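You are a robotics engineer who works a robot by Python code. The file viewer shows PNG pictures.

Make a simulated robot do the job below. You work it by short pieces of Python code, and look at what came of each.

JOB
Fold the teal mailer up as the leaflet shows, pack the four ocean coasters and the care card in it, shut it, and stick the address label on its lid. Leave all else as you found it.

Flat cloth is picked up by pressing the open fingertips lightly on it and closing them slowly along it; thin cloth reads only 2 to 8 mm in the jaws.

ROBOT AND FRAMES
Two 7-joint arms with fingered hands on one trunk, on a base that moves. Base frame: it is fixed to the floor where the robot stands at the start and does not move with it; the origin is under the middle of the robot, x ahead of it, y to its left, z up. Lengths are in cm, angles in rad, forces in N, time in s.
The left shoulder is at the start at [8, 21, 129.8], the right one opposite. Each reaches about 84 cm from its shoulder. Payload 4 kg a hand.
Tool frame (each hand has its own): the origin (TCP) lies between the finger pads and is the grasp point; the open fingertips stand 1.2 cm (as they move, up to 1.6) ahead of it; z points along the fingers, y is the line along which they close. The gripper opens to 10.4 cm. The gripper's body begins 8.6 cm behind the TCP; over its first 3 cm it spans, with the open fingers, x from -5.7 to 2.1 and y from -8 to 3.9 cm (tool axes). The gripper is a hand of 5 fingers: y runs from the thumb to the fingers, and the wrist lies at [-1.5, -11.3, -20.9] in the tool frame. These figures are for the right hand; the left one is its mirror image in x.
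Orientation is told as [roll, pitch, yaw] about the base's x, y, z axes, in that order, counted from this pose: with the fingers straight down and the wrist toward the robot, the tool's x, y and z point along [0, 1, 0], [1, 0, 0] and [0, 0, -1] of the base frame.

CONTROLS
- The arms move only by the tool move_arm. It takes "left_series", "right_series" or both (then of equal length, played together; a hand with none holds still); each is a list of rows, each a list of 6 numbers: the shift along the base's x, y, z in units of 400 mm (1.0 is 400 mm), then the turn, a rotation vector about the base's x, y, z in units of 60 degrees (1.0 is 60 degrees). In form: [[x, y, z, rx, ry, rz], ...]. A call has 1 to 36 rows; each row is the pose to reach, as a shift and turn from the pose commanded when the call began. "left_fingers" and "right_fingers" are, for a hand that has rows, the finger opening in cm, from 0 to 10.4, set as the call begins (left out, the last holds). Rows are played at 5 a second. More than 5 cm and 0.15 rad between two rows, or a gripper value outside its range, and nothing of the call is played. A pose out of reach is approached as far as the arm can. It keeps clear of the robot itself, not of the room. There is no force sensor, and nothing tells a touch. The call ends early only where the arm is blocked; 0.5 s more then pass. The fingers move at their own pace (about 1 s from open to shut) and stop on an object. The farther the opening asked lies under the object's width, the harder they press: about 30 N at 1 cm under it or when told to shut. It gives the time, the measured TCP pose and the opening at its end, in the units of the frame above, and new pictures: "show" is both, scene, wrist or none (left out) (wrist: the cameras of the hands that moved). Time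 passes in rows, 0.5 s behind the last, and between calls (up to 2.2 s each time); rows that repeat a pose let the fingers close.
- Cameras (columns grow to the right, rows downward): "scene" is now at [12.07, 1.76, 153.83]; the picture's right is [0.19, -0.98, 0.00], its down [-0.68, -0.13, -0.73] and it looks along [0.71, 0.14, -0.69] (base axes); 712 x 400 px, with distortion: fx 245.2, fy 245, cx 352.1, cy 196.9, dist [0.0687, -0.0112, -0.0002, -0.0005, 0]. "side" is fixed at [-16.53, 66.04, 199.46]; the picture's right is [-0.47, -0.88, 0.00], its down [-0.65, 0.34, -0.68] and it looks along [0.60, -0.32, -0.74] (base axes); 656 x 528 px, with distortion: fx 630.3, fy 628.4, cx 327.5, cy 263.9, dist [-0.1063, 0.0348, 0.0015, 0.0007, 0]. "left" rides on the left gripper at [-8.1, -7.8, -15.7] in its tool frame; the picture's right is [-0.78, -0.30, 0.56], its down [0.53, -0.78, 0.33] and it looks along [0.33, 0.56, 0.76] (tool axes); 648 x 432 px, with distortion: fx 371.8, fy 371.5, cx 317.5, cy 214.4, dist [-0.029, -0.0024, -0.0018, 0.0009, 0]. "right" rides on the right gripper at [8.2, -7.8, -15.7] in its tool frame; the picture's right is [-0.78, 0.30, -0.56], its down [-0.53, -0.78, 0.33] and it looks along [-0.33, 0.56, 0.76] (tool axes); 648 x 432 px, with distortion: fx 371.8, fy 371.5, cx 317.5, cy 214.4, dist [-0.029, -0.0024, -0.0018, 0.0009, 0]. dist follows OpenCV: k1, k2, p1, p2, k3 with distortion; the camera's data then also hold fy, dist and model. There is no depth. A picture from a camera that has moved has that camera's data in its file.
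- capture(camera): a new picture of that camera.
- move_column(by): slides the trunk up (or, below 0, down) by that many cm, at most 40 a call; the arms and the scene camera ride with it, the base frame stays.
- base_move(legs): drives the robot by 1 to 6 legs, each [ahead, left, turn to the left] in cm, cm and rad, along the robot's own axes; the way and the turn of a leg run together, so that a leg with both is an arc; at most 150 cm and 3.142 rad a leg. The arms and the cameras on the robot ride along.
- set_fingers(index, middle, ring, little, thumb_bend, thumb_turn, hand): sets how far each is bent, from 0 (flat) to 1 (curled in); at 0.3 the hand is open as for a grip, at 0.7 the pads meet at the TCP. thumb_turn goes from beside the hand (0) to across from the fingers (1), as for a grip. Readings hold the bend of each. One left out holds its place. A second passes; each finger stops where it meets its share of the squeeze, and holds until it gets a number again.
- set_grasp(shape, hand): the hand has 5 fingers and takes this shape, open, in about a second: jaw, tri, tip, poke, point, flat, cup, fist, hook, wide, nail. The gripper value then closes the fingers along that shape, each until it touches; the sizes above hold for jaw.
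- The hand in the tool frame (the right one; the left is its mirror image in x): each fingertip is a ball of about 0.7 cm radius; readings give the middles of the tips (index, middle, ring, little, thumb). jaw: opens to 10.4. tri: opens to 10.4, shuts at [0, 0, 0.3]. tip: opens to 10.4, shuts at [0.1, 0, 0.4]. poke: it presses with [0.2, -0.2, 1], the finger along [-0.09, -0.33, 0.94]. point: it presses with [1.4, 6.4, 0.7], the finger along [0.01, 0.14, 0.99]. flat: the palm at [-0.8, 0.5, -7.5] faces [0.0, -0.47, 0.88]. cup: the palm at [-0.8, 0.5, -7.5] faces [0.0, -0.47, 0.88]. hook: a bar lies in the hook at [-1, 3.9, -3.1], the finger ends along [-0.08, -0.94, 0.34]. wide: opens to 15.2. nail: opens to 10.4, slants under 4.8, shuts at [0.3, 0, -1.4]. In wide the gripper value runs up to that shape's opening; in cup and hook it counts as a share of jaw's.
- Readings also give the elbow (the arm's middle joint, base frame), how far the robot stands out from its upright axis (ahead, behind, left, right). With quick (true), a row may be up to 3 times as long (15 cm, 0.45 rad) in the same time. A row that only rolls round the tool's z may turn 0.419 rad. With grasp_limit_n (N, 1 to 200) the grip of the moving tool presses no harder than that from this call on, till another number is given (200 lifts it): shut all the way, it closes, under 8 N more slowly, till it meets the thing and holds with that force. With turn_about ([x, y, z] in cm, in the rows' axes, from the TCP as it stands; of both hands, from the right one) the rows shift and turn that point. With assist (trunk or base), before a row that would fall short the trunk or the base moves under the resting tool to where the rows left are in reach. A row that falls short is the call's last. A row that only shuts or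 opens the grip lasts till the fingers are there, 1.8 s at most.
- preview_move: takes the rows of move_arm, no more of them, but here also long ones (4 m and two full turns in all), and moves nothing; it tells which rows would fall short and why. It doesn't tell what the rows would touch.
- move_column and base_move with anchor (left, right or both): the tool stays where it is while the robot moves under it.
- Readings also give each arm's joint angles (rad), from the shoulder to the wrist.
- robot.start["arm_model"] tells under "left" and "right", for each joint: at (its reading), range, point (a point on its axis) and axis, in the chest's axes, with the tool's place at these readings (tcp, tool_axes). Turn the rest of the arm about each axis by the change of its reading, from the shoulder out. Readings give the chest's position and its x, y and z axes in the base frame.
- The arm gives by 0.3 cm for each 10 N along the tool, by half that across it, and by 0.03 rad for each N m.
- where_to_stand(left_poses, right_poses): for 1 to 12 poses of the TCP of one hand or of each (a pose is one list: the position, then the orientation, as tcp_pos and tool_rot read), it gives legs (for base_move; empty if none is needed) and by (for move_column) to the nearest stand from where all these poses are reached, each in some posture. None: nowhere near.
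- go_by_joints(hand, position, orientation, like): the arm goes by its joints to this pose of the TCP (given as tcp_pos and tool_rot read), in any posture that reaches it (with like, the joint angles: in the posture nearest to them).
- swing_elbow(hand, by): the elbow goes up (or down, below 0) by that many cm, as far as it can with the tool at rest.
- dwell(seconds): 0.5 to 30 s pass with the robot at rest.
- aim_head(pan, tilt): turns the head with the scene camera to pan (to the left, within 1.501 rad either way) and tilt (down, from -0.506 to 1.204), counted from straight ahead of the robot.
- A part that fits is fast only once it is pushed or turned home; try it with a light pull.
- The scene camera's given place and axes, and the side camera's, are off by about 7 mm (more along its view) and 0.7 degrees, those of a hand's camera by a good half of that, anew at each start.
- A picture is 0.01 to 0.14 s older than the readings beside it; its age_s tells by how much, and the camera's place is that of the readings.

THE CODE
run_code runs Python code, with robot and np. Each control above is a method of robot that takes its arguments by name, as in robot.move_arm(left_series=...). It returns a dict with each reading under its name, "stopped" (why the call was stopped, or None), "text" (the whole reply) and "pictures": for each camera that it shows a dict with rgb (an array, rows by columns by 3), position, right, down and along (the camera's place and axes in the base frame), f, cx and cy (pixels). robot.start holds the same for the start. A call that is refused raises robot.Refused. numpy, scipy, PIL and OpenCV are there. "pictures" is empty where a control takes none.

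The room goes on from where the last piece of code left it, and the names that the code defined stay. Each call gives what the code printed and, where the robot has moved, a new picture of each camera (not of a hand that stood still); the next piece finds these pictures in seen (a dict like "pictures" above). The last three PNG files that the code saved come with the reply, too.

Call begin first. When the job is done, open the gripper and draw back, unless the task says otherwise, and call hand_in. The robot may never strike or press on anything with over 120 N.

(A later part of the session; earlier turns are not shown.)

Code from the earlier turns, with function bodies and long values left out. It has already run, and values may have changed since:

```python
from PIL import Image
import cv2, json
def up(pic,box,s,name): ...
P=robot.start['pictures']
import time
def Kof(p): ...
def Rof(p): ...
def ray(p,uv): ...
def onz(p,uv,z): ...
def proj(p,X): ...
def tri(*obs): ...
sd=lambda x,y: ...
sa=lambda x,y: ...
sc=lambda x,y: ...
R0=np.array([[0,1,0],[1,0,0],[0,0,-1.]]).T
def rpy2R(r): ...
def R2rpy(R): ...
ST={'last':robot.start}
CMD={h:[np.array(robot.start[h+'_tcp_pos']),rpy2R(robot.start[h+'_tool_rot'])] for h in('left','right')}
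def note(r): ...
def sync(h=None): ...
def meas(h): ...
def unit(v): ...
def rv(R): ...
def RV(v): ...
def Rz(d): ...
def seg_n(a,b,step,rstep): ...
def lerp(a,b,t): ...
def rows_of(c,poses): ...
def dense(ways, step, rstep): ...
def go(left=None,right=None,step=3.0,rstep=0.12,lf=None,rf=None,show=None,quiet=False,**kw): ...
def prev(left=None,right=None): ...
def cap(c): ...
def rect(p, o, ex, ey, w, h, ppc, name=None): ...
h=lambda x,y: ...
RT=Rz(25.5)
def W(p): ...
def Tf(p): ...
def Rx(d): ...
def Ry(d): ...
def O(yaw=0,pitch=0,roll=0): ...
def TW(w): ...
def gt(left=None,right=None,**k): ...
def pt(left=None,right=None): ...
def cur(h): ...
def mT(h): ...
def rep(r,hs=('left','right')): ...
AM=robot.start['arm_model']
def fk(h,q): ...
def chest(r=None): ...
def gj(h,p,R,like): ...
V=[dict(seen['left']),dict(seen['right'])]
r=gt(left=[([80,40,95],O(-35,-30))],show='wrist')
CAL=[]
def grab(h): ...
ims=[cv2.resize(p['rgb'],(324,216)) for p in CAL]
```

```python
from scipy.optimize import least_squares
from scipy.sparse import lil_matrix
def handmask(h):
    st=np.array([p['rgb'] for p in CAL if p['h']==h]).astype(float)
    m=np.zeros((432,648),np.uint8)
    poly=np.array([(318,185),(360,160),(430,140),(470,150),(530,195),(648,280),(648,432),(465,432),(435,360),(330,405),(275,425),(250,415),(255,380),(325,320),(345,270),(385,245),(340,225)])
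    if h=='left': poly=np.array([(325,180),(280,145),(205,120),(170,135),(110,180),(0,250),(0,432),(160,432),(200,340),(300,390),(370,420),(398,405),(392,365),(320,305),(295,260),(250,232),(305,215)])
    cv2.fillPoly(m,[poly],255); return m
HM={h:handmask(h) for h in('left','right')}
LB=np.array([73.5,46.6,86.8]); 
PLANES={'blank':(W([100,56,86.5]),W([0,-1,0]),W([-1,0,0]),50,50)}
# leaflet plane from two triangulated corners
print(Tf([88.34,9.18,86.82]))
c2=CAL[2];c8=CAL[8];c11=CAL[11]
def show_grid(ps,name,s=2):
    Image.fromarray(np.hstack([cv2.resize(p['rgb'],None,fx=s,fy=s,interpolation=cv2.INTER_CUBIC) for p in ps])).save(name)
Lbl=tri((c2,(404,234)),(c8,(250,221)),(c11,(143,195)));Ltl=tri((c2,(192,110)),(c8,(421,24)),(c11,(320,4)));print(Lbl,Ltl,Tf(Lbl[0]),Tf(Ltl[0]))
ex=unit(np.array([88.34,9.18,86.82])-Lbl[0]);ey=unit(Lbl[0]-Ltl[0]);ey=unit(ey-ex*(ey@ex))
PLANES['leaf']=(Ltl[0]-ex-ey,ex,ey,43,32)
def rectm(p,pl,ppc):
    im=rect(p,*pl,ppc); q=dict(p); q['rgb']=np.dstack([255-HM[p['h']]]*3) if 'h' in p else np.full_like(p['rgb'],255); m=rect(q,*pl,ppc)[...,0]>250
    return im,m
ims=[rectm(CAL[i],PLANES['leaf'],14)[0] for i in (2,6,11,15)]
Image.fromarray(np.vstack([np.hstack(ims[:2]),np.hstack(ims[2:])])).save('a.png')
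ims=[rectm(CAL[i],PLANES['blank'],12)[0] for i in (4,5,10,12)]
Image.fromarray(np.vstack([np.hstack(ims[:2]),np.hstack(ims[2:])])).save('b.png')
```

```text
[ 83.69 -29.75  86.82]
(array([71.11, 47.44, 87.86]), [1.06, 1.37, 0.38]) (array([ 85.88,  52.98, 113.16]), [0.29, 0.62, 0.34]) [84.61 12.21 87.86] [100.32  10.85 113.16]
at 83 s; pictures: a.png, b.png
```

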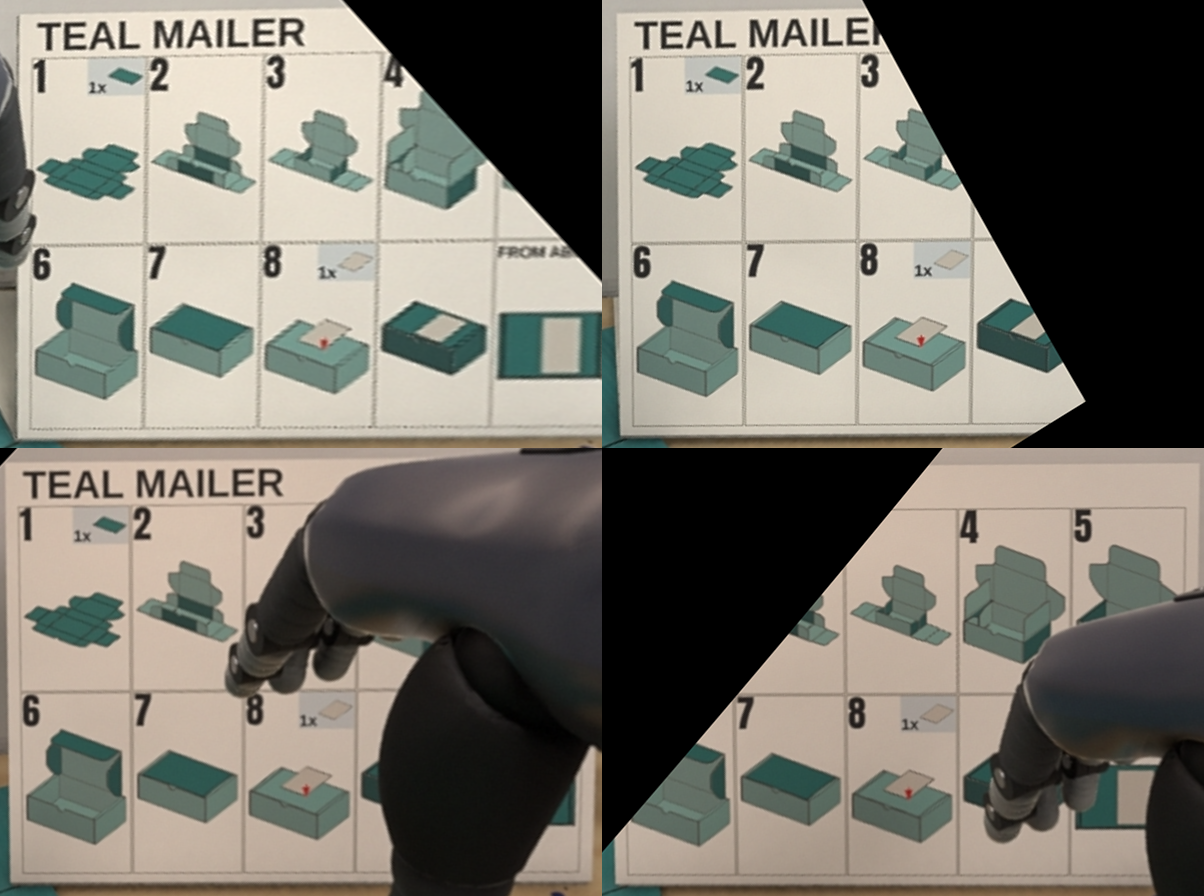

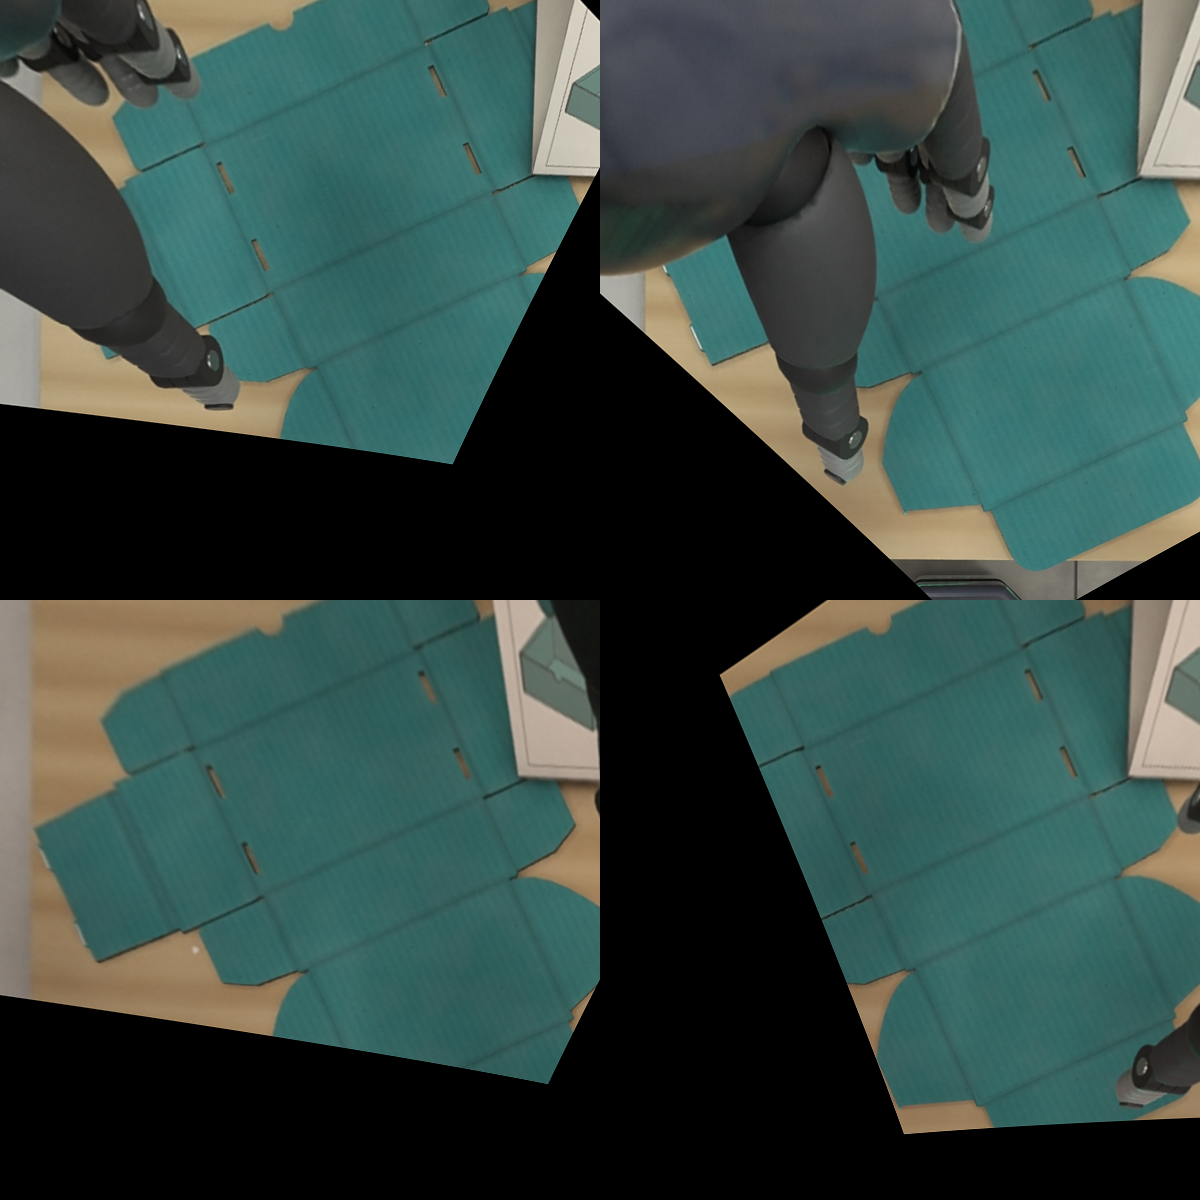

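```python
def prep(im):
    g=im[...,0].astype('f4')*0.6+im[...,1]*0.4
    return cv2.GaussianBlur(g.astype('f4'),(0,0),1.0)
def tracks(views,pl,ppc,nf=60,hw=14,sr=22,thr=0.88,refs=None):
    Rm=[rectm(p,pl,ppc) for p in views];G=[prep(a) for a,m in Rm];Ms=[cv2.erode(m.astype('u1'),np.ones((2*hw+7,2*hw+7))) for a,m in Rm]
    T=[];taken=np.ones_like(Ms[0]);o,e1,e2=pl[:3]
    for i in (refs or range(len(views))):
        m=Ms[i]*taken;b=hw+sr+2;m[:b]=0;m[-b:]=0;m[:,:b]=0;m[:,-b:]=0
        if m.sum()==0: continue
        ev=cv2.cornerMinEigenVal(G[i],9)
        pts=cv2.goodFeaturesToTrack(G[i],nf,0.03,18,mask=m,blockSize=9)
        if pts is None: continue
        for x,y in pts[:,0].astype(int):
            if ev[y,x]<6: continue
            t=G[i][y-hw:y+hw+1,x-hw:x+hw+1];tr=[]
            for j in range(len(views)):
                S_=G[j][y-hw-sr:y+hw+sr+1,x-hw-sr:x+hw+sr+1];c=cv2.matchTemplate(S_,t,cv2.TM_CCOEFF_NORMED)
                _,mx,_,(a,bb)=cv2.minMaxLoc(c)
                if mx<thr or min(a,bb)==0 or max(a,bb)==2*sr or not Ms[j][y+bb-sr,x+a-sr]: continue
                dx=(c[bb,a-1]-c[bb,a+1])/(2*(c[bb,a-1]-2*mx+c[bb,a+1]));dy=(c[bb-1,a]-c[bb+1,a])/(2*(c[bb-1,a]-2*mx+c[bb+1,a]))
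                X=o+e1*(x+a-sr+dx)/ppc+e2*(y+bb-sr+dy)/ppc;tr.append((j,proj(views[j],X)[0]))
            if len(tr)>=3: T.append(tr);cv2.circle(taken,(int(x),int(y)),18,0,-1)
    return T
PLANES['blank']=(W([106,62,86.5]),W([0,-1,0]),W([-1,0,0]),66,58)
PLANES['leaf']=(Ltl[0]-3*ex-3*ey,ex,ey,48,36)
Tb=tracks(CAL,PLANES['blank'],12,thr=0.9);Tl=tracks(CAL,PLANES['leaf'],14,nf=40)
print(len(Tb),len(Tl))
def corr(p,x):
    q=dict(p);Rc=Rof(p).T;Rc=Rc@RV(x[3:6]);q['position']=p['position']+Rof(p).T@x[:3];q['right'],q['down'],q['along']=Rc.T;return q
def ba(views,T,iters=3):
    X0=np.array([tri(*[(views[j],uv) for j,uv in t])[0] for t in T]);nv=len(views)
    obs=[(k,j,uv) for k,t in enumerate(T) for j,uv in t];K_=np.array([o[0] for o in obs]);J_=np.array([o[1] for o in obs]);U=np.array([o[2] for o in obs])
    hi=[0 if v['h']=='left' else 1 for v in views]
    def res(x):
        C=x[:12].reshape(2,6);D=x[12:12+6*nv].reshape(nv,6);X=x[12+6*nv:].reshape(-1,3);out=np.zeros_like(U)
        for j in range(nv):
            s=J_==j
            if s.any(): out[s]=proj(corr(views[j],C[hi[j]]+D[j]),X[K_[s]])-U[s]
        out=out/0.4;out=out/np.sqrt(1+(out**2).sum(1,keepdims=True)/9)
        return np.r_[out.ravel(),(C/np.array([.4]*3+[.007]*3)).ravel(),(D/np.array([.05]*3+[.0015]*3)).ravel()]
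    x0=np.r_[np.zeros(12+6*nv),X0.ravel()];Sp=lil_matrix((2*len(obs)+12+6*nv,len(x0)),dtype=int)
    for n,(k,j,uv) in enumerate(obs):
        Sp[2*n:2*n+2,6*hi[j]:6*hi[j]+6]=1;Sp[2*n:2*n+2,12+6*j:18+6*j]=1;Sp[2*n:2*n+2,12+6*nv+3*k:15+6*nv+3*k]=1
    for n in range(12+6*nv): Sp[2*len(obs)+n,n]=1
    s=least_squares(res,x0,jac_sparsity=Sp,x_scale='jac',max_nfev=150,tr_options=dict(atol=1e-10,btol=1e-10))
    e=np.linalg.norm(s.fun[:2*len(obs)].reshape(-1,2),axis=1)*0.4
    print('median px',np.median(e),'frac>1',(e>1).mean(),s.nfev)
    return s.x[:12].reshape(2,6),s.x[12:12+6*nv].reshape(nv,6),s.x[12+6*nv:].reshape(-1,3)
t0=time.time();C,D,X=ba(CAL,Tb+Tl);print(time.time()-t0)
print(C[:,:3],np.degrees(C[:,3:]));print(D[:,:3].std(0),np.degrees(D[:,3:]).std(0))
print(np.array([Tf(x) for x in X[:len(Tb)]]))
```

```text
89 144
median px 0.11128990077375266 frac>1 0.06944444444444445 141
25.956526041030884
[[-0.14  0.53 -0.04]
 [ 0.1  -0.08 -0.56]] [[-0.15 -0.04  0.22]
 [-0.54 -0.11 -0.21]]
[0.03 0.04 0.05] [0.05 0.04 0.02]
[[ 84.41  12.36  87.5 ]
 [ 98.34  15.47  86.36]
 [ 83.79   8.16  86.25]
 [ 98.33  31.68  86.32]
 [ 90.     7.25  84.8 ]
 [ 97.16  34.01  86.48]
 [ 98.65  13.89  86.41]
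 [ 95.72  20.8   86.45]
 [ 83.56  15.1   86.46]
 [101.84  24.05  86.47]
 [ 85.61  13.35  88.92]
 [ 84.53  12.13  87.37]
 [ 86.64  10.73  91.25]
 [ 85.75   6.2   89.63]
 [ 77.    12.04  86.1 ]
 [ 81.23   7.64  86.22]
 [ 68.34  30.9   86.28]
 [ 93.71  20.34  86.32]
 [ 84.41   3.43  87.97]
 [ 87.34  17.43  86.36]
 [ 78.93  35.05  86.8 ]
 [ 96.28   2.05  88.2 ]
 [ 88.25   8.99  93.95]
 [ 64.35   7.85  86.19]
 [ 70.01   3.51  86.21]
 [ 87.76  10.57  92.42]
 [ 98.15  16.01  86.33]
 [ 86.79   5.84  90.8 ]
 [ 86.96   8.17  91.77]
 [ 73.9    5.23  86.32]
 [ 98.87   2.1   86.28]
 [101.93   0.35  86.29]
 [ 86.64   2.97  85.15]
 [ 78.99   9.34  86.09]
 [ 85.54   0.2   86.34]
 [ 84.96   5.75  87.23]
 [ 85.19   3.81  90.24]
 [ 87.69  10.19  93.32]
 [ 85.98   2.52  88.03]
 [ 88.53   8.82  93.73]
 [ 85.75   6.01  89.63]
 [ 87.18   3.92  92.52]
 [ 86.5   10.72  91.37]
 [ 87.67  10.63  92.48]
 [104.58   5.34  84.13]
 [103.74   5.52  83.74]
 [ 97.05  18.56  86.4 ]
 [ 91.94  19.64  86.15]
 [ 84.53  13.02  86.9 ]
 [ 86.66  10.65  91.12]
 [ 85.57  37.96  86.32]
 [ 85.34  12.22  87.6 ]
 [ 88.38   8.89  93.88]
 [ 86.57  10.74  91.31]
 [ 87.91   8.08  92.02]
 [ 85.    16.45  86.42]
 [ 87.61   8.76  91.89]
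 [ 90.74  12.14  86.9 ]
 [ 87.88  10.55  92.42]
 [ 86.65   3.57  90.68]
 [ 87.47   4.09  92.41]
 [ 83.94   8.39  86.42]
 [ 87.38  39.46  86.42]
 [ 93.76  41.87  86.35]
 [ 83.35  15.13  86.46]
 [ 95.82  21.07  86.45]
 [ 85.01  45.14  86.3 ]
 [ 71.97  39.22  86.38]
 [ 72.04  40.8   86.25]
 [ 89.52  46.75  86.43]
 [ 83.69  37.02  86.1 ]
 [ 74.91  33.8   86.4 ]
 [ 91.65  45.24  86.44]
 [ 70.61  39.44  86.33]
 [ 87.01  10.75  90.91]
 [ 84.13  46.28  86.26]
 [101.77  23.98  86.46]
 [ 67.84  31.95  86.25]
 [ 78.67  10.02  85.99]
 [ 65.46   7.66  86.16]
 [ 88.39   8.85  93.8 ]
 [ 89.46   9.09  95.33]
 [ 86.76   5.98  90.9 ]
 [ 73.93  35.57  86.42]
 [ 77.15  34.22  86.2 ]
 [ 85.7   12.15  87.6 ]
 [ 98.19   2.5   87.08]
 [ 89.68   8.91  94.98]
 [ 85.81   5.87  89.57]]
at 83 s; pictures: none, as the robot has not moved
```

```python
CC={'left':C[0].copy(),'right':C[1].copy()}
CALc=[corr(p,CC[p['h']]+D[j]) for j,p in enumerate(CAL)]
Vc=[]
for p,h_ in zip(V,['left','right','left','left']):
    q=corr(p,CC[h_]);q['h']=h_;Vc.append(q)
q=corr(seen['left'],CC['left']);q['h']='left';Vc.append(q)
def mosaic(views,pl,ppc):
    A=[]
    for p in views:
        im,m=rectm(p,pl,ppc);im=im.astype(float);im[~m]=np.nan;A.append(im)
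    import warnings
    with warnings.catch_warnings():
        warnings.simplefilter('ignore');return np.nan_to_num(np.nanmedian(A,0)).astype('u1')
def grid(im,ppc,x0,y0,sx,sy,stepc=2,name=None,col=(255,255,0)):
    # ticks: image x = sx*(a-x0)*ppc ; image y = sy*(b-y0)*ppc
    im=im.copy();H,Wd=im.shape[:2]
    for a in np.arange(-200,200,stepc):
        x=int(round(sx*(a-x0)*ppc))
        if 0<=x<Wd:
            cv2.line(im,(x,0),(x,8),col,1);cv2.putText(im,'%g'%a,(x-8,20),0,0.38,col,1)
            for b in np.arange(-200,200,stepc):
                y=int(round(sy*(b-y0)*ppc))
                if 0<=y<H: im[max(0,y-1):y+1,max(0,x-1):x+1]=col
        y=int(round(sy*(a-y0)*ppc))
        if 0<=y<H: cv2.line(im,(0,y),(8,y),col,1);cv2.putText(im,'%g'%a,(10,y+4),0,0.38,col,1)
    if name: Image.fromarray(im).save(name)
    return im
# blank frame: a = toward the front wall, b = to the left
ang=23.0;cB=np.array([85.4,27.2,86.4]);ea=Rz(ang)@[1,0,0];eb=Rz(ang)@[0,1,0]
im=mosaic(CALc+Vc,(W(cB+16*ea+27*eb),W(-eb),W(-ea),54,51),24);grid(im,24,27,16,-1,-1,2,'a.png');
```

```text
at 83 s; pictures: a.png
```

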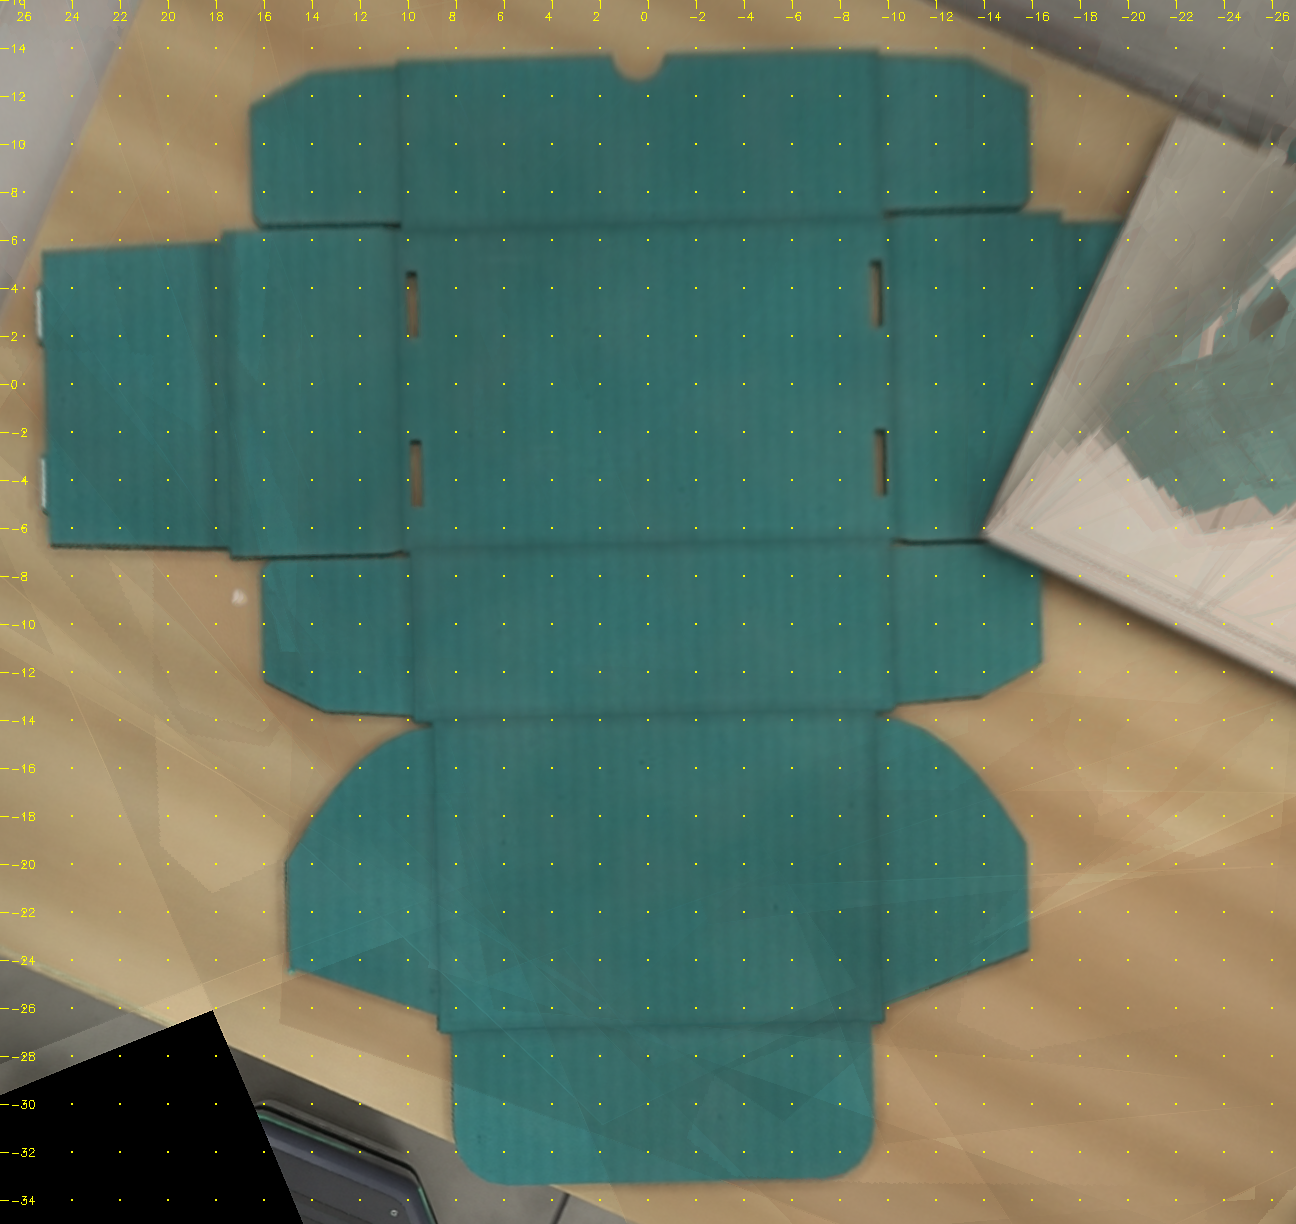

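```python
# panels in flat blank coords (a toward the front wall, b to the left); hinge = (point, direction) with positive = fold up
def mir(P_): return [(a,-b) for a,b in P_]
PAN={}
def addp(n,par,poly,hp=None,out=None):
    ax=None if hp is None else np.cross([out[0],out[1],0],[0,0,1.])
    PAN[n]=dict(par=par,poly=np.array([(a,b,0.) for a,b in poly]),hp=None if hp is None else np.array([*hp,0.]),ax=ax)
addp('base',None,[(6.7,10.15),(6.7,-10.15),(-6.7,-10.15),(-6.7,10.15)])
addp('F','base',[(6.7,10),(13.75,10),(13.75,1.1),(12.7,0),(13.75,-1.1),(13.75,-10),(6.7,-10)],(6.7,0),(1,0))
addp('B','base',[(-6.7,10),(-13.8,10),(-13.8,-10),(-6.7,-10)],(-6.7,0),(-1,0))
addp('lid','B',[(-13.8,9.25),(-26.75,9.25),(-26.75,-9.25),(-13.8,-9.25)],(-13.8,0),(-1,0))
addp('T','lid',[(-26.75,8.8),(-31.2,8.8),(-32.6,8.2),(-33.2,6.8),(-33.2,-6.8),(-32.6,-8.2),(-31.2,-8.8),(-26.75,-8.8)],(-26.75,0),(-1,0))
for s,n in((1,'L'),(-1,'R')):
    m=(lambda P_:P_) if s>0 else mir
    ear=[(6.95,10),(6.95,16.0),(7.3,16.25),(11.95,16.25),(13.35,13.7),(13.55,10)]
    addp('eF'+n,'F',m(ear),(0,10*s),(0,s));addp('eB'+n,'B',m([(-a,b) for a,b in ear]),(0,10*s),(0,s))
    addp('S'+n,'base',m([(6.8,10.15),(6.8,17.4),(-6.8,17.4),(-6.8,10.15)]),(0,10.15*s),(0,s))
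    addp('P'+n,'S'+n,m([(6.4,17.4),(6.4,18.0),(-6.4,18.0),(-6.4,17.4)]),(0,17.4*s),(0,s))
    addp('I'+n,'P'+n,m([(6.4,18.0),(6.15,25.0),(4.7,25.0),(4.7,25.25),(2.3,25.25),(2.3,25),(-2.3,25),(-2.3,25.25),(-4.7,25.25),(-4.7,25),(-6.15,25.0),(-6.4,18.0)]),(0,18.0*s),(0,s))
    addp('w'+n,'lid',m([(-14.0,9.25),(-14.4,11),(-15.6,12.6),(-17.3,14.1),(-19.6,15.45),(-24.05,15.45),(-26.1,9.25)]),(0,9.25*s),(0,s))
SLOTS=[np.array([(a0,b0,0),(a0,b1,0),(a1,b1,0),(a1,b0,0.)]) for a0,a1 in((2.2,4.85),(-2.2,-4.85)) for b0,b1 in((9.42,9.88),(-9.42,-9.88))]
BX=dict(u=85.4,v=27.3,yaw=24.4,z=86.4)
def panT(n,bx):
    P_=PAN[n]
    if P_['par'] is None: return Rz(bx['yaw'])@Ry(bx.get('pitch',0))@Rx(bx.get('roll',0)),np.array([bx['u'],bx['v'],bx['z']])
    R,t=panT(P_['par'],bx);Rh=RV(P_['ax']*np.radians(bx.get(n,0)));return R@Rh,t+R@(P_['hp']-Rh@P_['hp'])
def pp(n,a,b,c=0,bx=None):
    R,t=panT(n,bx or BX);return R@np.array([a,b,c],float)+t
def pgon(n,bx): R,t=panT(n,bx);return PAN[n]['poly']@R.T+t
def WW(X): return np.array(X,float)@RT.T
def draw(p,bx=None,s=2,box=None,name=None,pts=(),extra=(),only=None):
    bx=bx or BX;im=cv2.resize(p['rgb'],None,fx=s,fy=s,interpolation=cv2.INTER_CUBIC)
    def line(G,col,closed=True):
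        G=np.array(G,float);E=list(zip(G,np.roll(G,-1,0)))[:None if closed else -1]
        for a,b in E:
            X=WW(a+np.linspace(0,1,8)[:,None]*(b-a));c=(X-p['position'])@Rof(p).T;ok=(c[:,2]>2)&((c[:,0]**2+c[:,1]**2)<3*c[:,2]**2)
            if ok.sum()>1: cv2.polylines(im,[np.round(((proj(p,X[ok])+.5)*s-.5)*16).astype(np.int32)],False,col,1,cv2.LINE_AA,4)
    for n in (PAN if only is None else only): line(pgon(n,bx),(255,60,60) if n in('base','lid') else (255,255,0))
    if only is None:
        R,t=panT('base',bx)
        for G in SLOTS: line(G@R.T+t,(255,0,255))
    for G in extra: line(G,(0,255,0))
    for X in pts:
        uv=(proj(p,W(X))[0]+.5)*s-.5;cv2.drawMarker(im,(int(uv[0]),int(uv[1])),(255,0,255),0,10,1)
    if box: im=im[int(box[1]*s):int(box[3]*s),int(box[0]*s):int(box[2]*s)]
    if name: Image.fromarray(im).save(name)
    return im
im=mosaic(CALc+Vc,(W(pp('base',16,27)),W(Rz(24.4)@[0,-1,0]),W(Rz(24.4)@[-1,0,0]),54,51),24)
for n in PAN: cv2.polylines(im,[np.round(np.c_[(27-PAN[n]['poly'][:,1])*24,(16-PAN[n]['poly'][:,0])*24]).astype(np.int32)],True,(255,255,0),1)
for G in SLOTS: cv2.polylines(im,[np.round(np.c_[(27-G[:,1])*24,(16-G[:,0])*24]).astype(np.int32)],True,(255,0,255),1)
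Image.fromarray(im).save('a.png')
draw(P['side'],s=4,box=(60,280,350,510),name='b.png');draw(seen['scene'],s=6,box=(270,160,450,320),name='c.png');
```

```text
at 83 s; pictures: a.png, b.png, c.png
```

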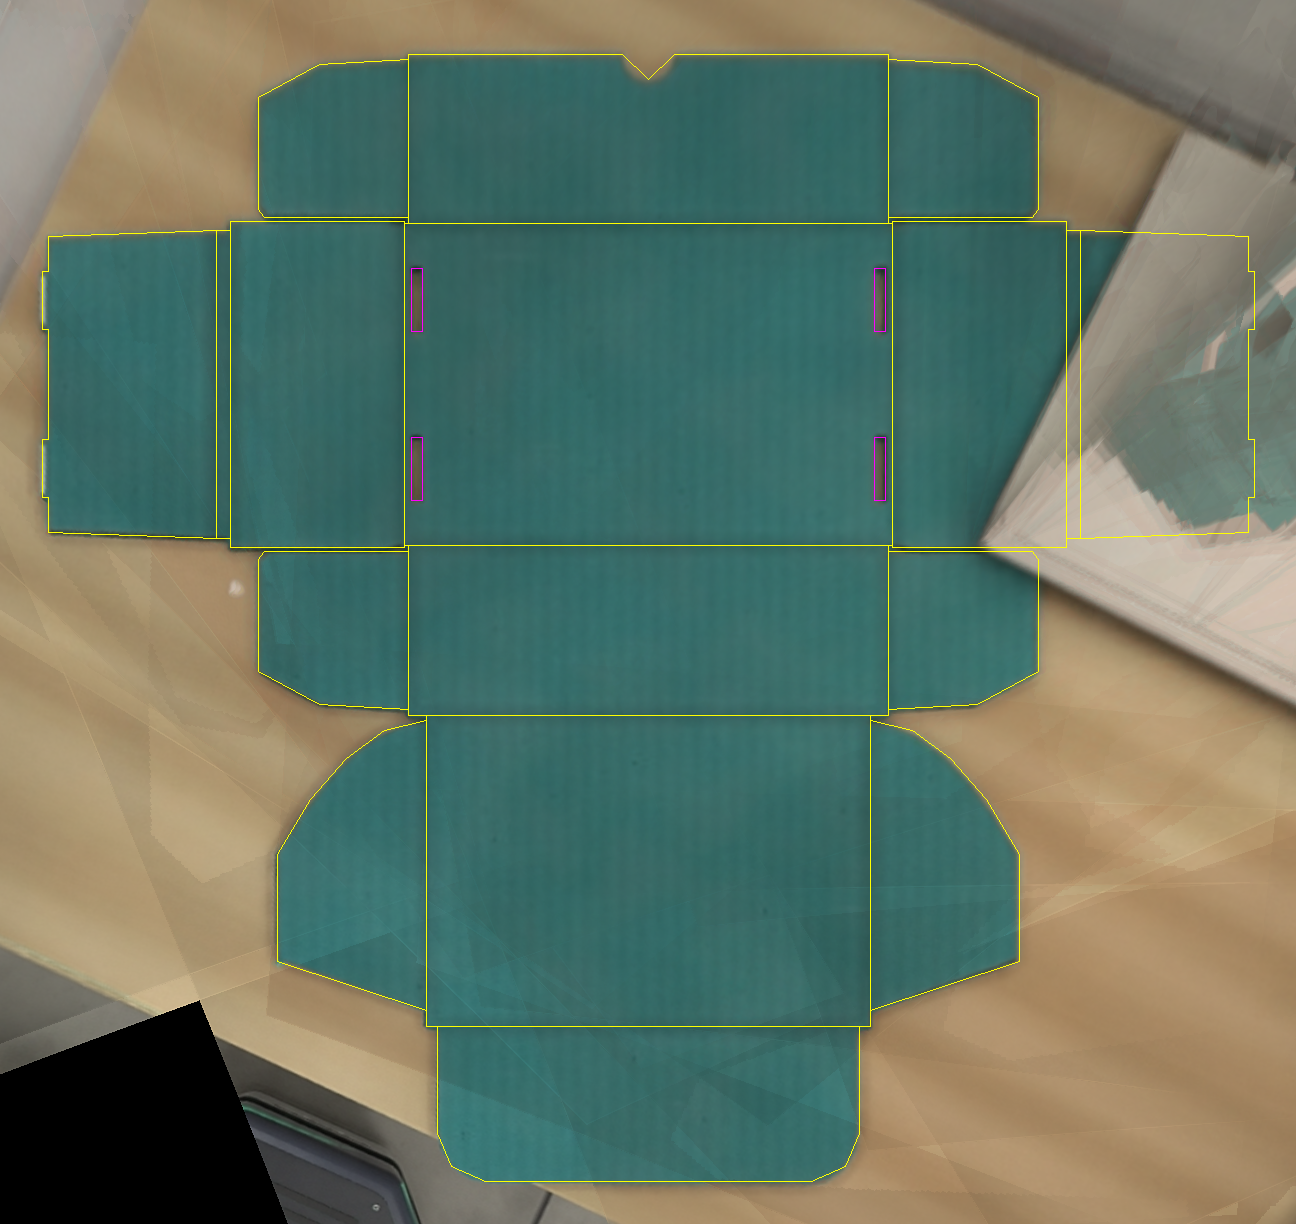

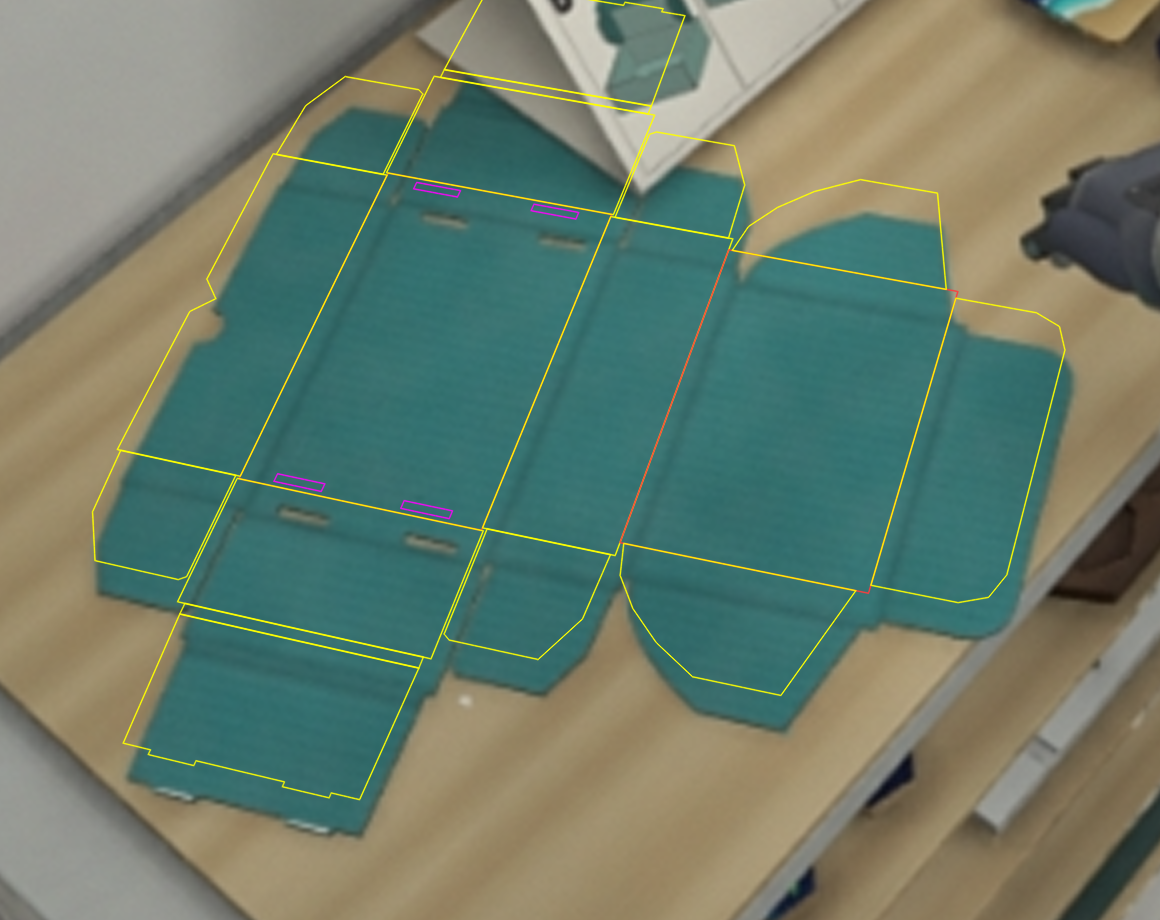

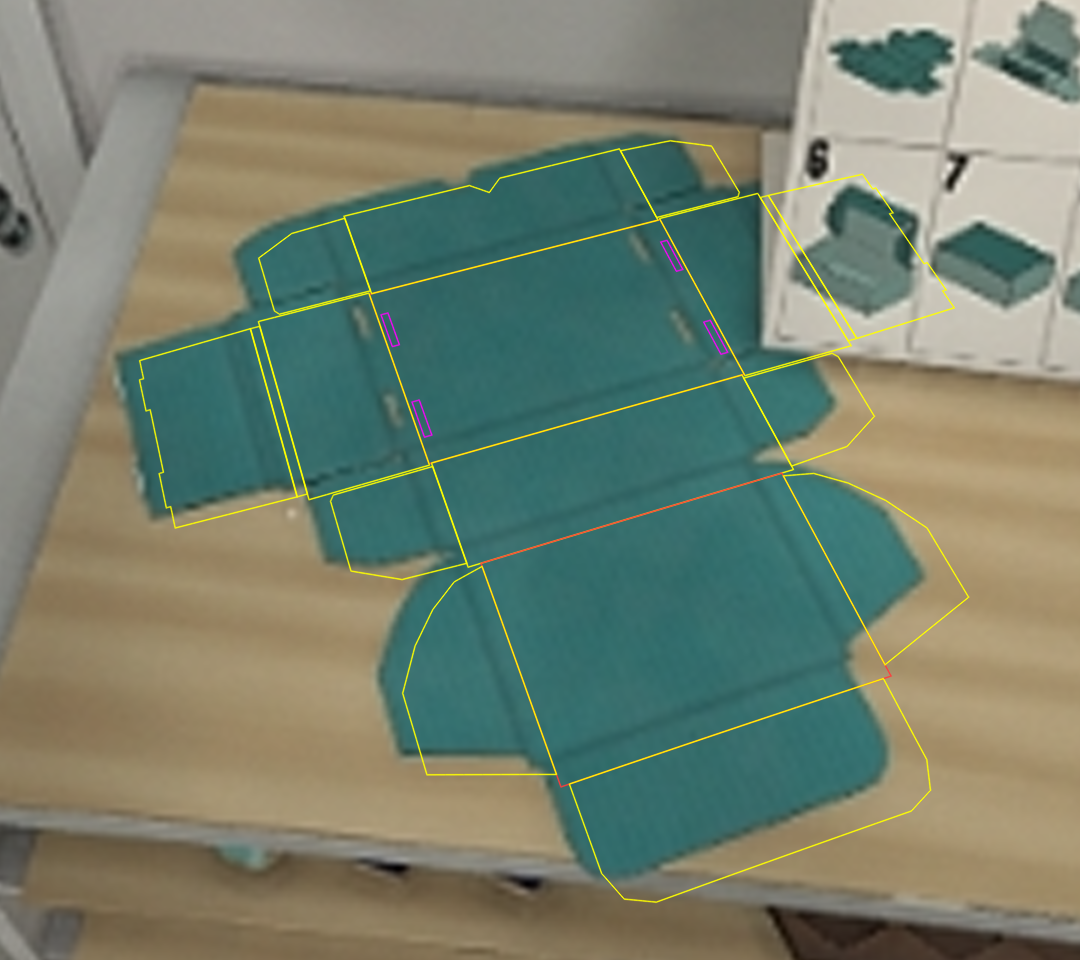

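```python
def pnp(p,X,U,x0=None,pri=(1.0,0.015)):
    f=lambda x:np.r_[((proj(corr(p,x),X)-U)/0.3).ravel(),x[:3]/pri[0],x[3:]/pri[1]]
    s=least_squares(f,np.zeros(6) if x0 is None else x0,loss='soft_l1');e=np.linalg.norm(s.fun[:-6].reshape(-1,2),axis=1)*.3
    print(len(X),'pts, med',np.median(e).round(2),s.x[:3],np.degrees(s.x[3:]));return s.x
mp=[('IL',6.15,25),('IL',-6.15,25),('wL',-24.05,15.45),('wR',-24.05,-15.45),('eBL',-11.95,16.25),('eFL',7.1,16.2)]
Xm=WW([pp(*m) for m in mp])
s6=lambda x,y:(270+(x+.5)/6-.5,160+(y+.5)/6-.5)
SC0=dict(seen['scene']);SD0=dict(P['side'])
xs=pnp(SD0,Xm,np.array([sd(128,779),sd(362,835),sd(786,731),sd(943,225),sd(545,694),sd(97,594)]))
xc=pnp(SC0,Xm[:4],np.array([s6(116,357),s6(153,519),s6(400,755),s6(924,577)]))
# refine the leaflet plane from the adjusted points
Xl=X[len(Tb):];c0=np.median(Xl,0);n0=np.cross(ex,ey)
for it in range(5):
    d=(Xl-c0)@n0;k=np.abs(d-np.median(d))<[1,.5,.3,.2,.15][it];c0=Xl[k].mean(0);n0=np.linalg.svd(Xl[k]-c0)[2][2]
ex2=unit(ex-n0*(ex@n0));ey2=unit(ey-n0*(ey@n0)-ex2*(ey@ex2));o2=PLANES['leaf'][0]-n0*((PLANES['leaf'][0]-c0)@n0)
PLANES['leaf']=(o2,ex2,ey2,48,36);PLANES['blank']=(W([106,62,86.4]),W([0,-1,0]),W([-1,0,0]),66,58)
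MO={k:mosaic(CALc+Vc,PLANES[k],8) for k in PLANES}
def calib(p,x):
    for it in range(2):
        q=corr(p,x);XX=[];UU=[]
        for k in PLANES:
            o,e1,e2=PLANES[k][:3];G0=cv2.GaussianBlur(prep(MO[k]),(0,0),1.0);G1=prep(rect(q,*PLANES[k],8));hw=14;sr=10
            m=np.zeros(G0.shape,'u1')
            if k=='blank':
                teal=((MO[k][...,1].astype(int)-MO[k][...,0])>25).astype('u1');m=cv2.dilate(teal,np.ones((5,5)));m[:220,370:]=0
            else: m[40:250,40:330]=1
            b=hw+sr+2;m[:b]=0;m[-b:]=0;m[:,:b]=0;m[:,-b:]=0
            for xx,yy in cv2.goodFeaturesToTrack(G0,50,0.03,10,mask=m,blockSize=7)[:,0].astype(int):
                c=cv2.matchTemplate(G1[yy-hw-sr:yy+hw+sr+1,xx-hw-sr:xx+hw+sr+1],G0[yy-hw:yy+hw+1,xx-hw:xx+hw+1],cv2.TM_CCOEFF_NORMED)
                _,mx,_,(a,bb)=cv2.minMaxLoc(c)
                if mx<.85 or min(a,bb)==0 or max(a,bb)==2*sr: continue
                dx=(c[bb,a-1]-c[bb,a+1])/(2*(c[bb,a-1]-2*mx+c[bb,a+1]));dy=(c[bb-1,a]-c[bb+1,a])/(2*(c[bb-1,a]-2*mx+c[bb+1,a]))
                XX.append(o+e1*xx/8+e2*yy/8);UU.append(proj(q,o+e1*(xx+a-sr+dx)/8+e2*(yy+bb-sr+dy)/8)[0])
        x=pnp(p,np.array(XX),np.array(UU),x)
    return x
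CC['side']=calib(SD0,xs);CC['scene']=calib(SC0,xc)
def cp(c,fresh=False):
    p=corr(cap(c) if fresh else seen[c],CC[c]);p['cam']=c;return p
draw(corr(SD0,CC['side']),s=4,box=(60,280,350,510),name='b.png');draw(corr(SC0,CC['scene']),s=6,box=(270,160,450,320),name='c.png');
def top(p,z=86.25,u=(108,46),v=(62,-56),ppc=10,name=None,stepc=5):
    im=rect(p,W([u[0],v[0],z]),W([0,-1,0]),W([-1,0,0]),v[0]-v[1],u[0]-u[1],ppc);return grid(im,ppc,v[0],u[0],-1,-1,stepc,name)
top(corr(SD0,CC['side']),name='a.png');
```

```text
6 pts, med 0.44 [-0.68 -0.59  0.27] [ 0.52  0.08 -0.15]
4 pts, med 0.06 [ 0.51  0.13 -2.16] [-0.08  0.87  0.45]
82 pts, med 0.11 [ 0.1  -0.2   0.76] [ 0.64 -0.27 -0.17]
83 pts, med 0.08 [ 0.06 -0.25  0.74] [ 0.62 -0.25 -0.17]
74 pts, med 0.08 [ 0.65 -0.65 -1.54] [-0.72  0.75  0.38]
74 pts, med 0.08 [ 0.61 -0.71 -1.52] [-0.75  0.78  0.39]
at 83 s; pictures: b.png, c.png, a.png
```

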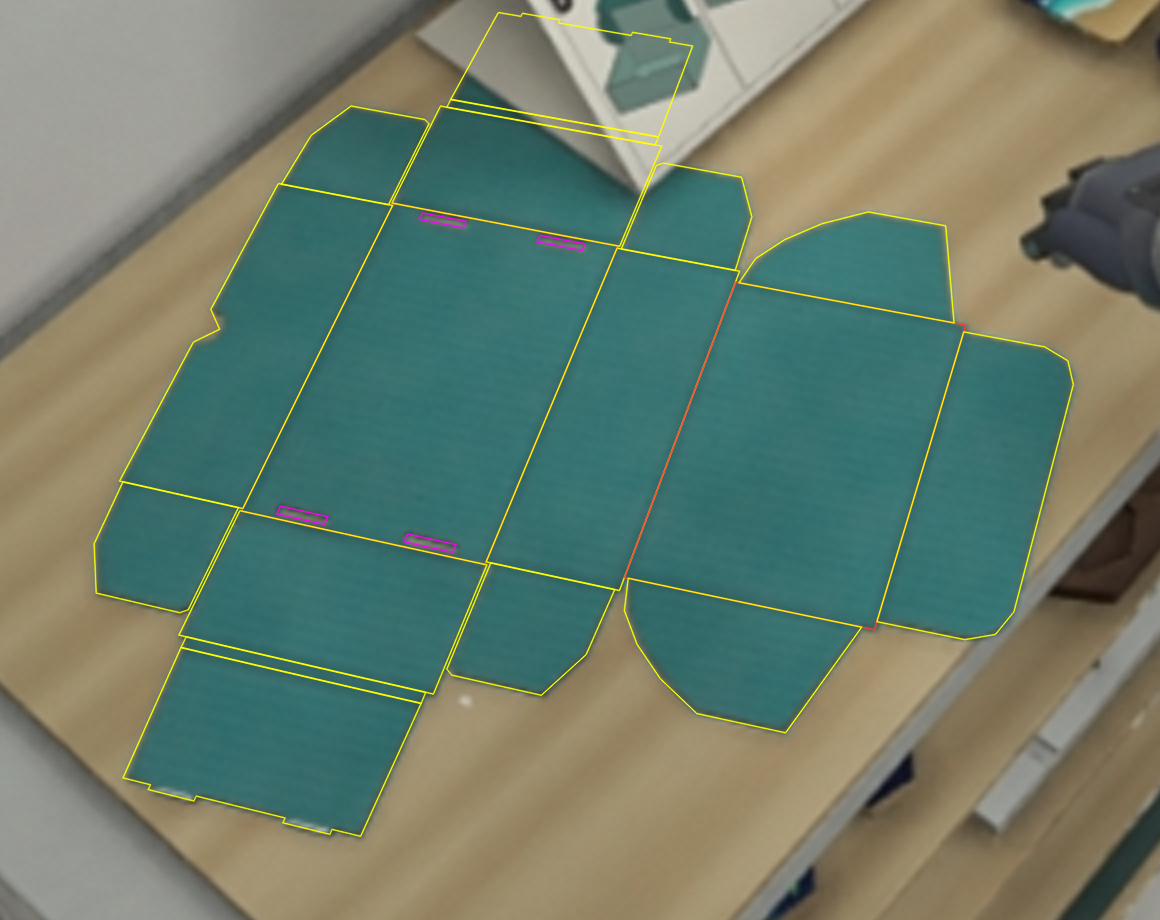

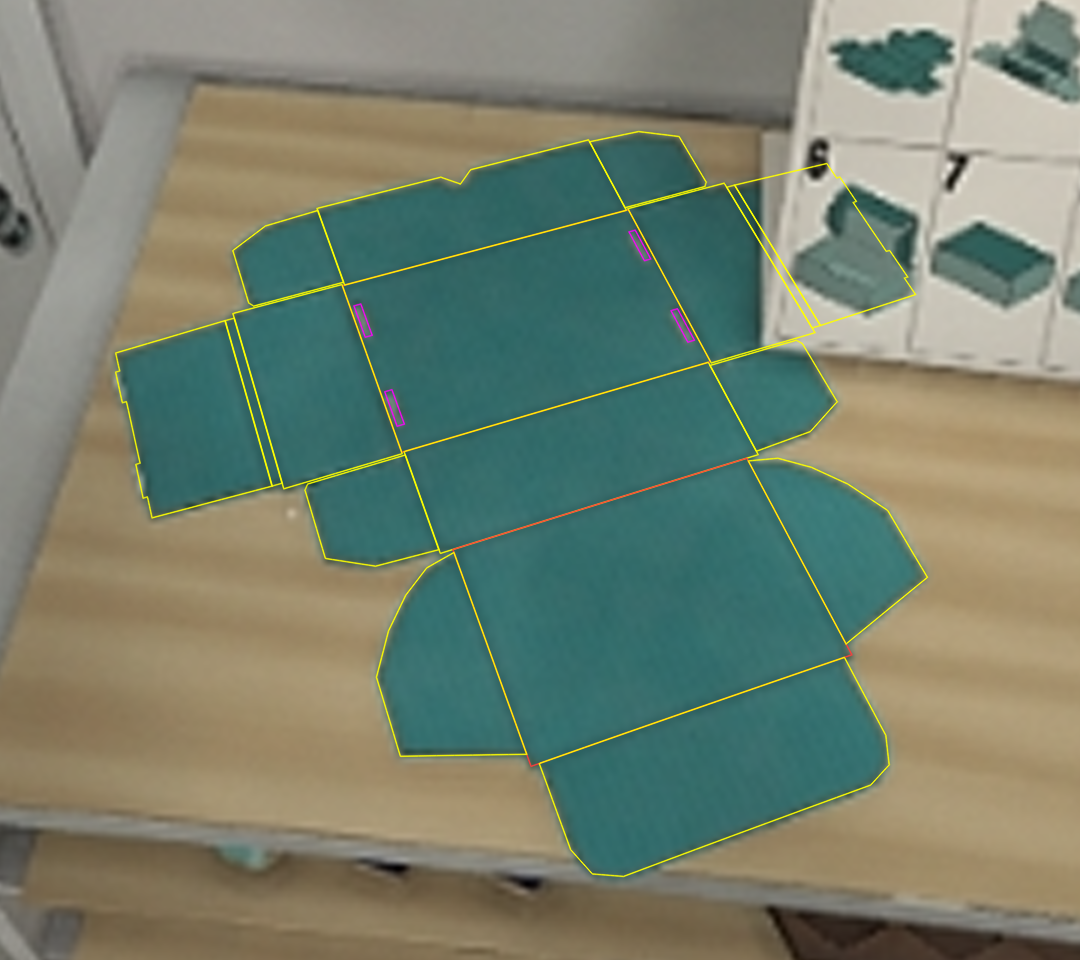

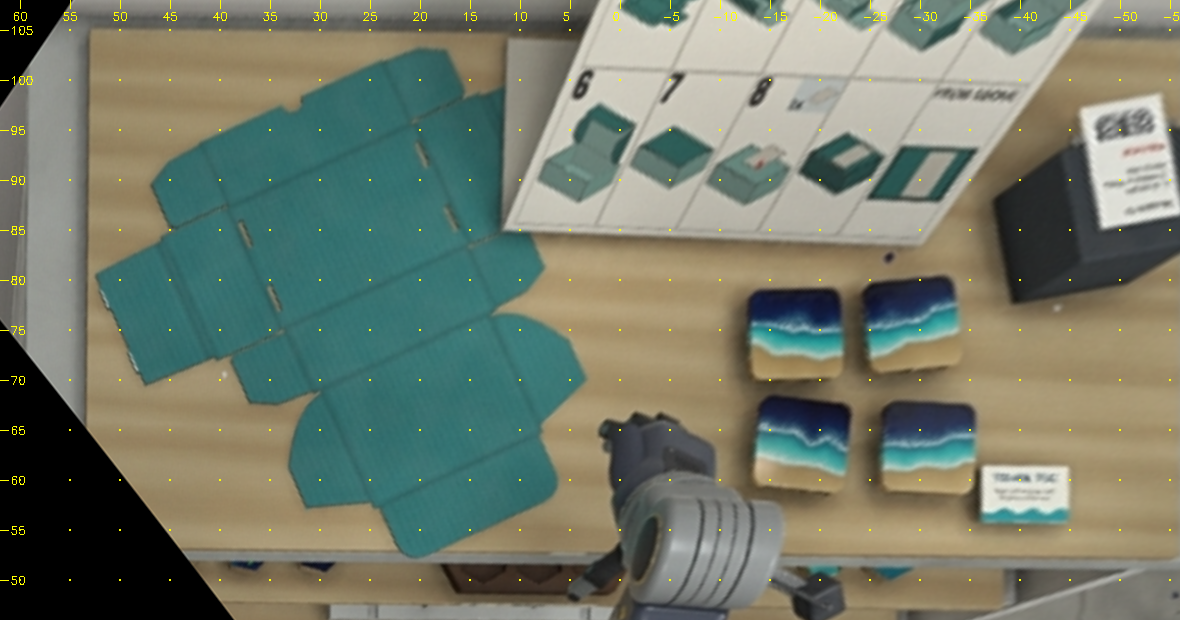

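```python
def tips(h,r=None):
    r=r or ST['last'];p,R=mT(h);return p+np.array(r[h+'_fingertips'])@R.T
def wait(s=0.5): return note(robot.dwell(seconds=s))
gt(left=[([80,27,100],O(0)),([80,27,89],O(0))])
for z in [88.2,87.9,87.7,87.5,87.3,87.1]:
    gt(left=[([80,27,z],None)],quiet=True);r=wait()
    print(z,mT('left')[0],np.degrees(rv(mT('left')[1]@cur('left')[1].T)),tips('left')[:,2],r['left_bend'],r['left_gripper_width'])
```

```text
left tcpT [80.02 26.73 89.14] err [ 0.02 -0.27  0.14] rerr° [ 0.3 -0.2 -0.1] w 10.37 q [-0.36  0.62 -0.04  0.81 -0.29 -0.85  0.53] elbT [ 40.  40. 112.]
88.2 [80.01 26.78 88.4 ] [ 0.34 -0.23 -0.12] [88.12 88.01 88.42 90.26 88.19] [0.3, 0.3, 0.3, 0.3, 0.3, 0.97] 10.37
87.9 [79.91 26.79 88.1 ] [ 0.34 -0.23 -0.12] [87.82 87.71 88.12 89.96 87.89] [0.3, 0.3, 0.3, 0.3, 0.3, 0.97] 10.37
87.7 [79.99 26.71 87.87] [ 0.34 -0.23 -0.12] [87.59 87.48 87.89 89.73 87.66] [0.3, 0.3, 0.3, 0.3, 0.3, 0.97] 10.37
87.5 [79.92 26.82 87.54] [ 0.34 -0.23 -0.12] [87.26 87.15 87.56 89.4  87.33] [0.3, 0.3, 0.3, 0.3, 0.3, 0.97] 10.37
87.3 [79.85 26.73 87.53] [ 0.46 -0.52 -0.17] [87.28 87.16 87.59 89.42 87.29] [0.3, 0.3, 0.3, 0.3, 0.3, 0.97] 10.38
87.1 [80.09 26.82 87.51] [ 0.34 -0.86 -0.17] [87.29 87.22 87.6  89.43 87.23] [0.3, 0.3, 0.3, 0.3, 0.3, 0.97] 10.36
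at 93 s; pictures: scene, left, side
```

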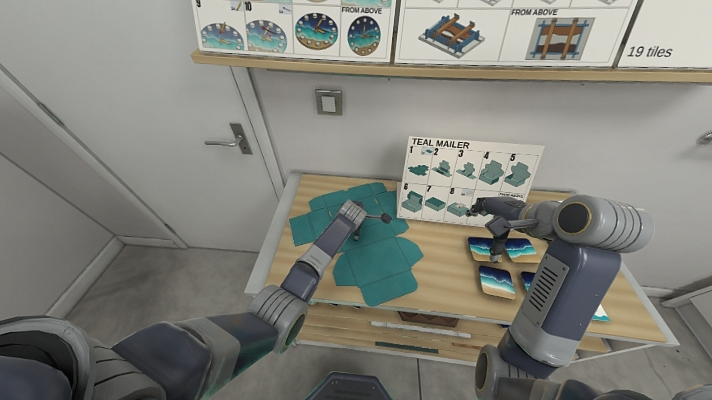

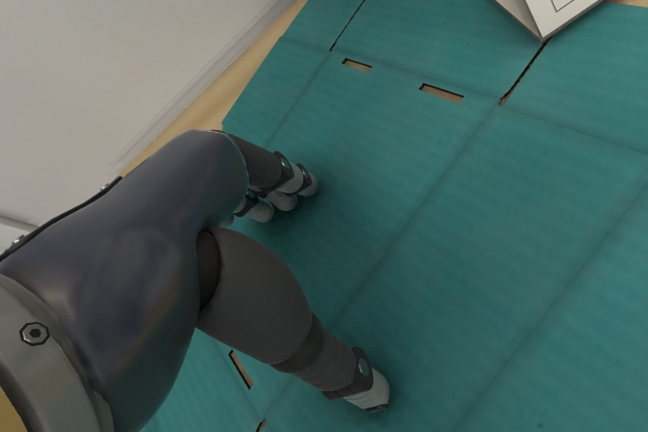

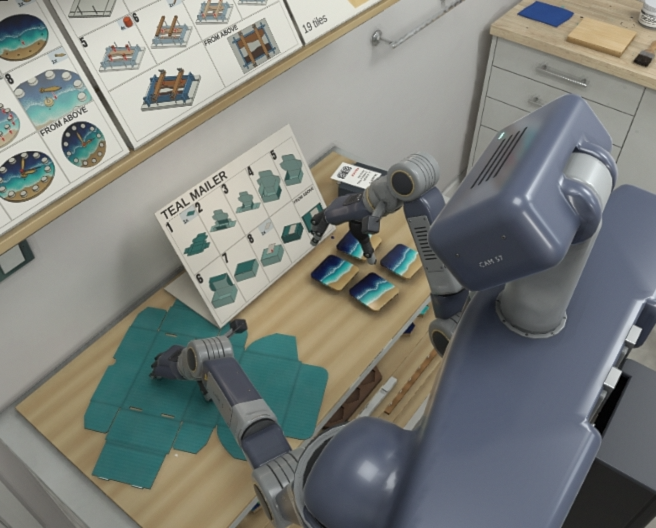

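```python
s0=cp('side')
r=gt(left=[([77,27.5,87.15],None)],step=0.7,show='both')
s1=cp('side',True)
b=(60,110,400,520)
Image.fromarray(np.hstack([draw(s0,box=b,only=[]),draw(s1,box=b)])).save('a.png')
d=np.abs(s0['rgb'].astype(int)-s1['rgb']).sum(2).clip(0,255).astype('u1');Image.fromarray(d).save('b.png')
```

```text
left tcpT [77.1  27.33 87.6 ] err [ 0.1  -0.17  0.45] rerr° [ 0.4 -0.9 -0.2] w 10.36 q [-0.37  0.51 -0.05  0.92 -0.31 -0.84  0.55] elbT [ 38.  41. 110.]
at 94 s; pictures: scene, left, side, a.png, b.png
```

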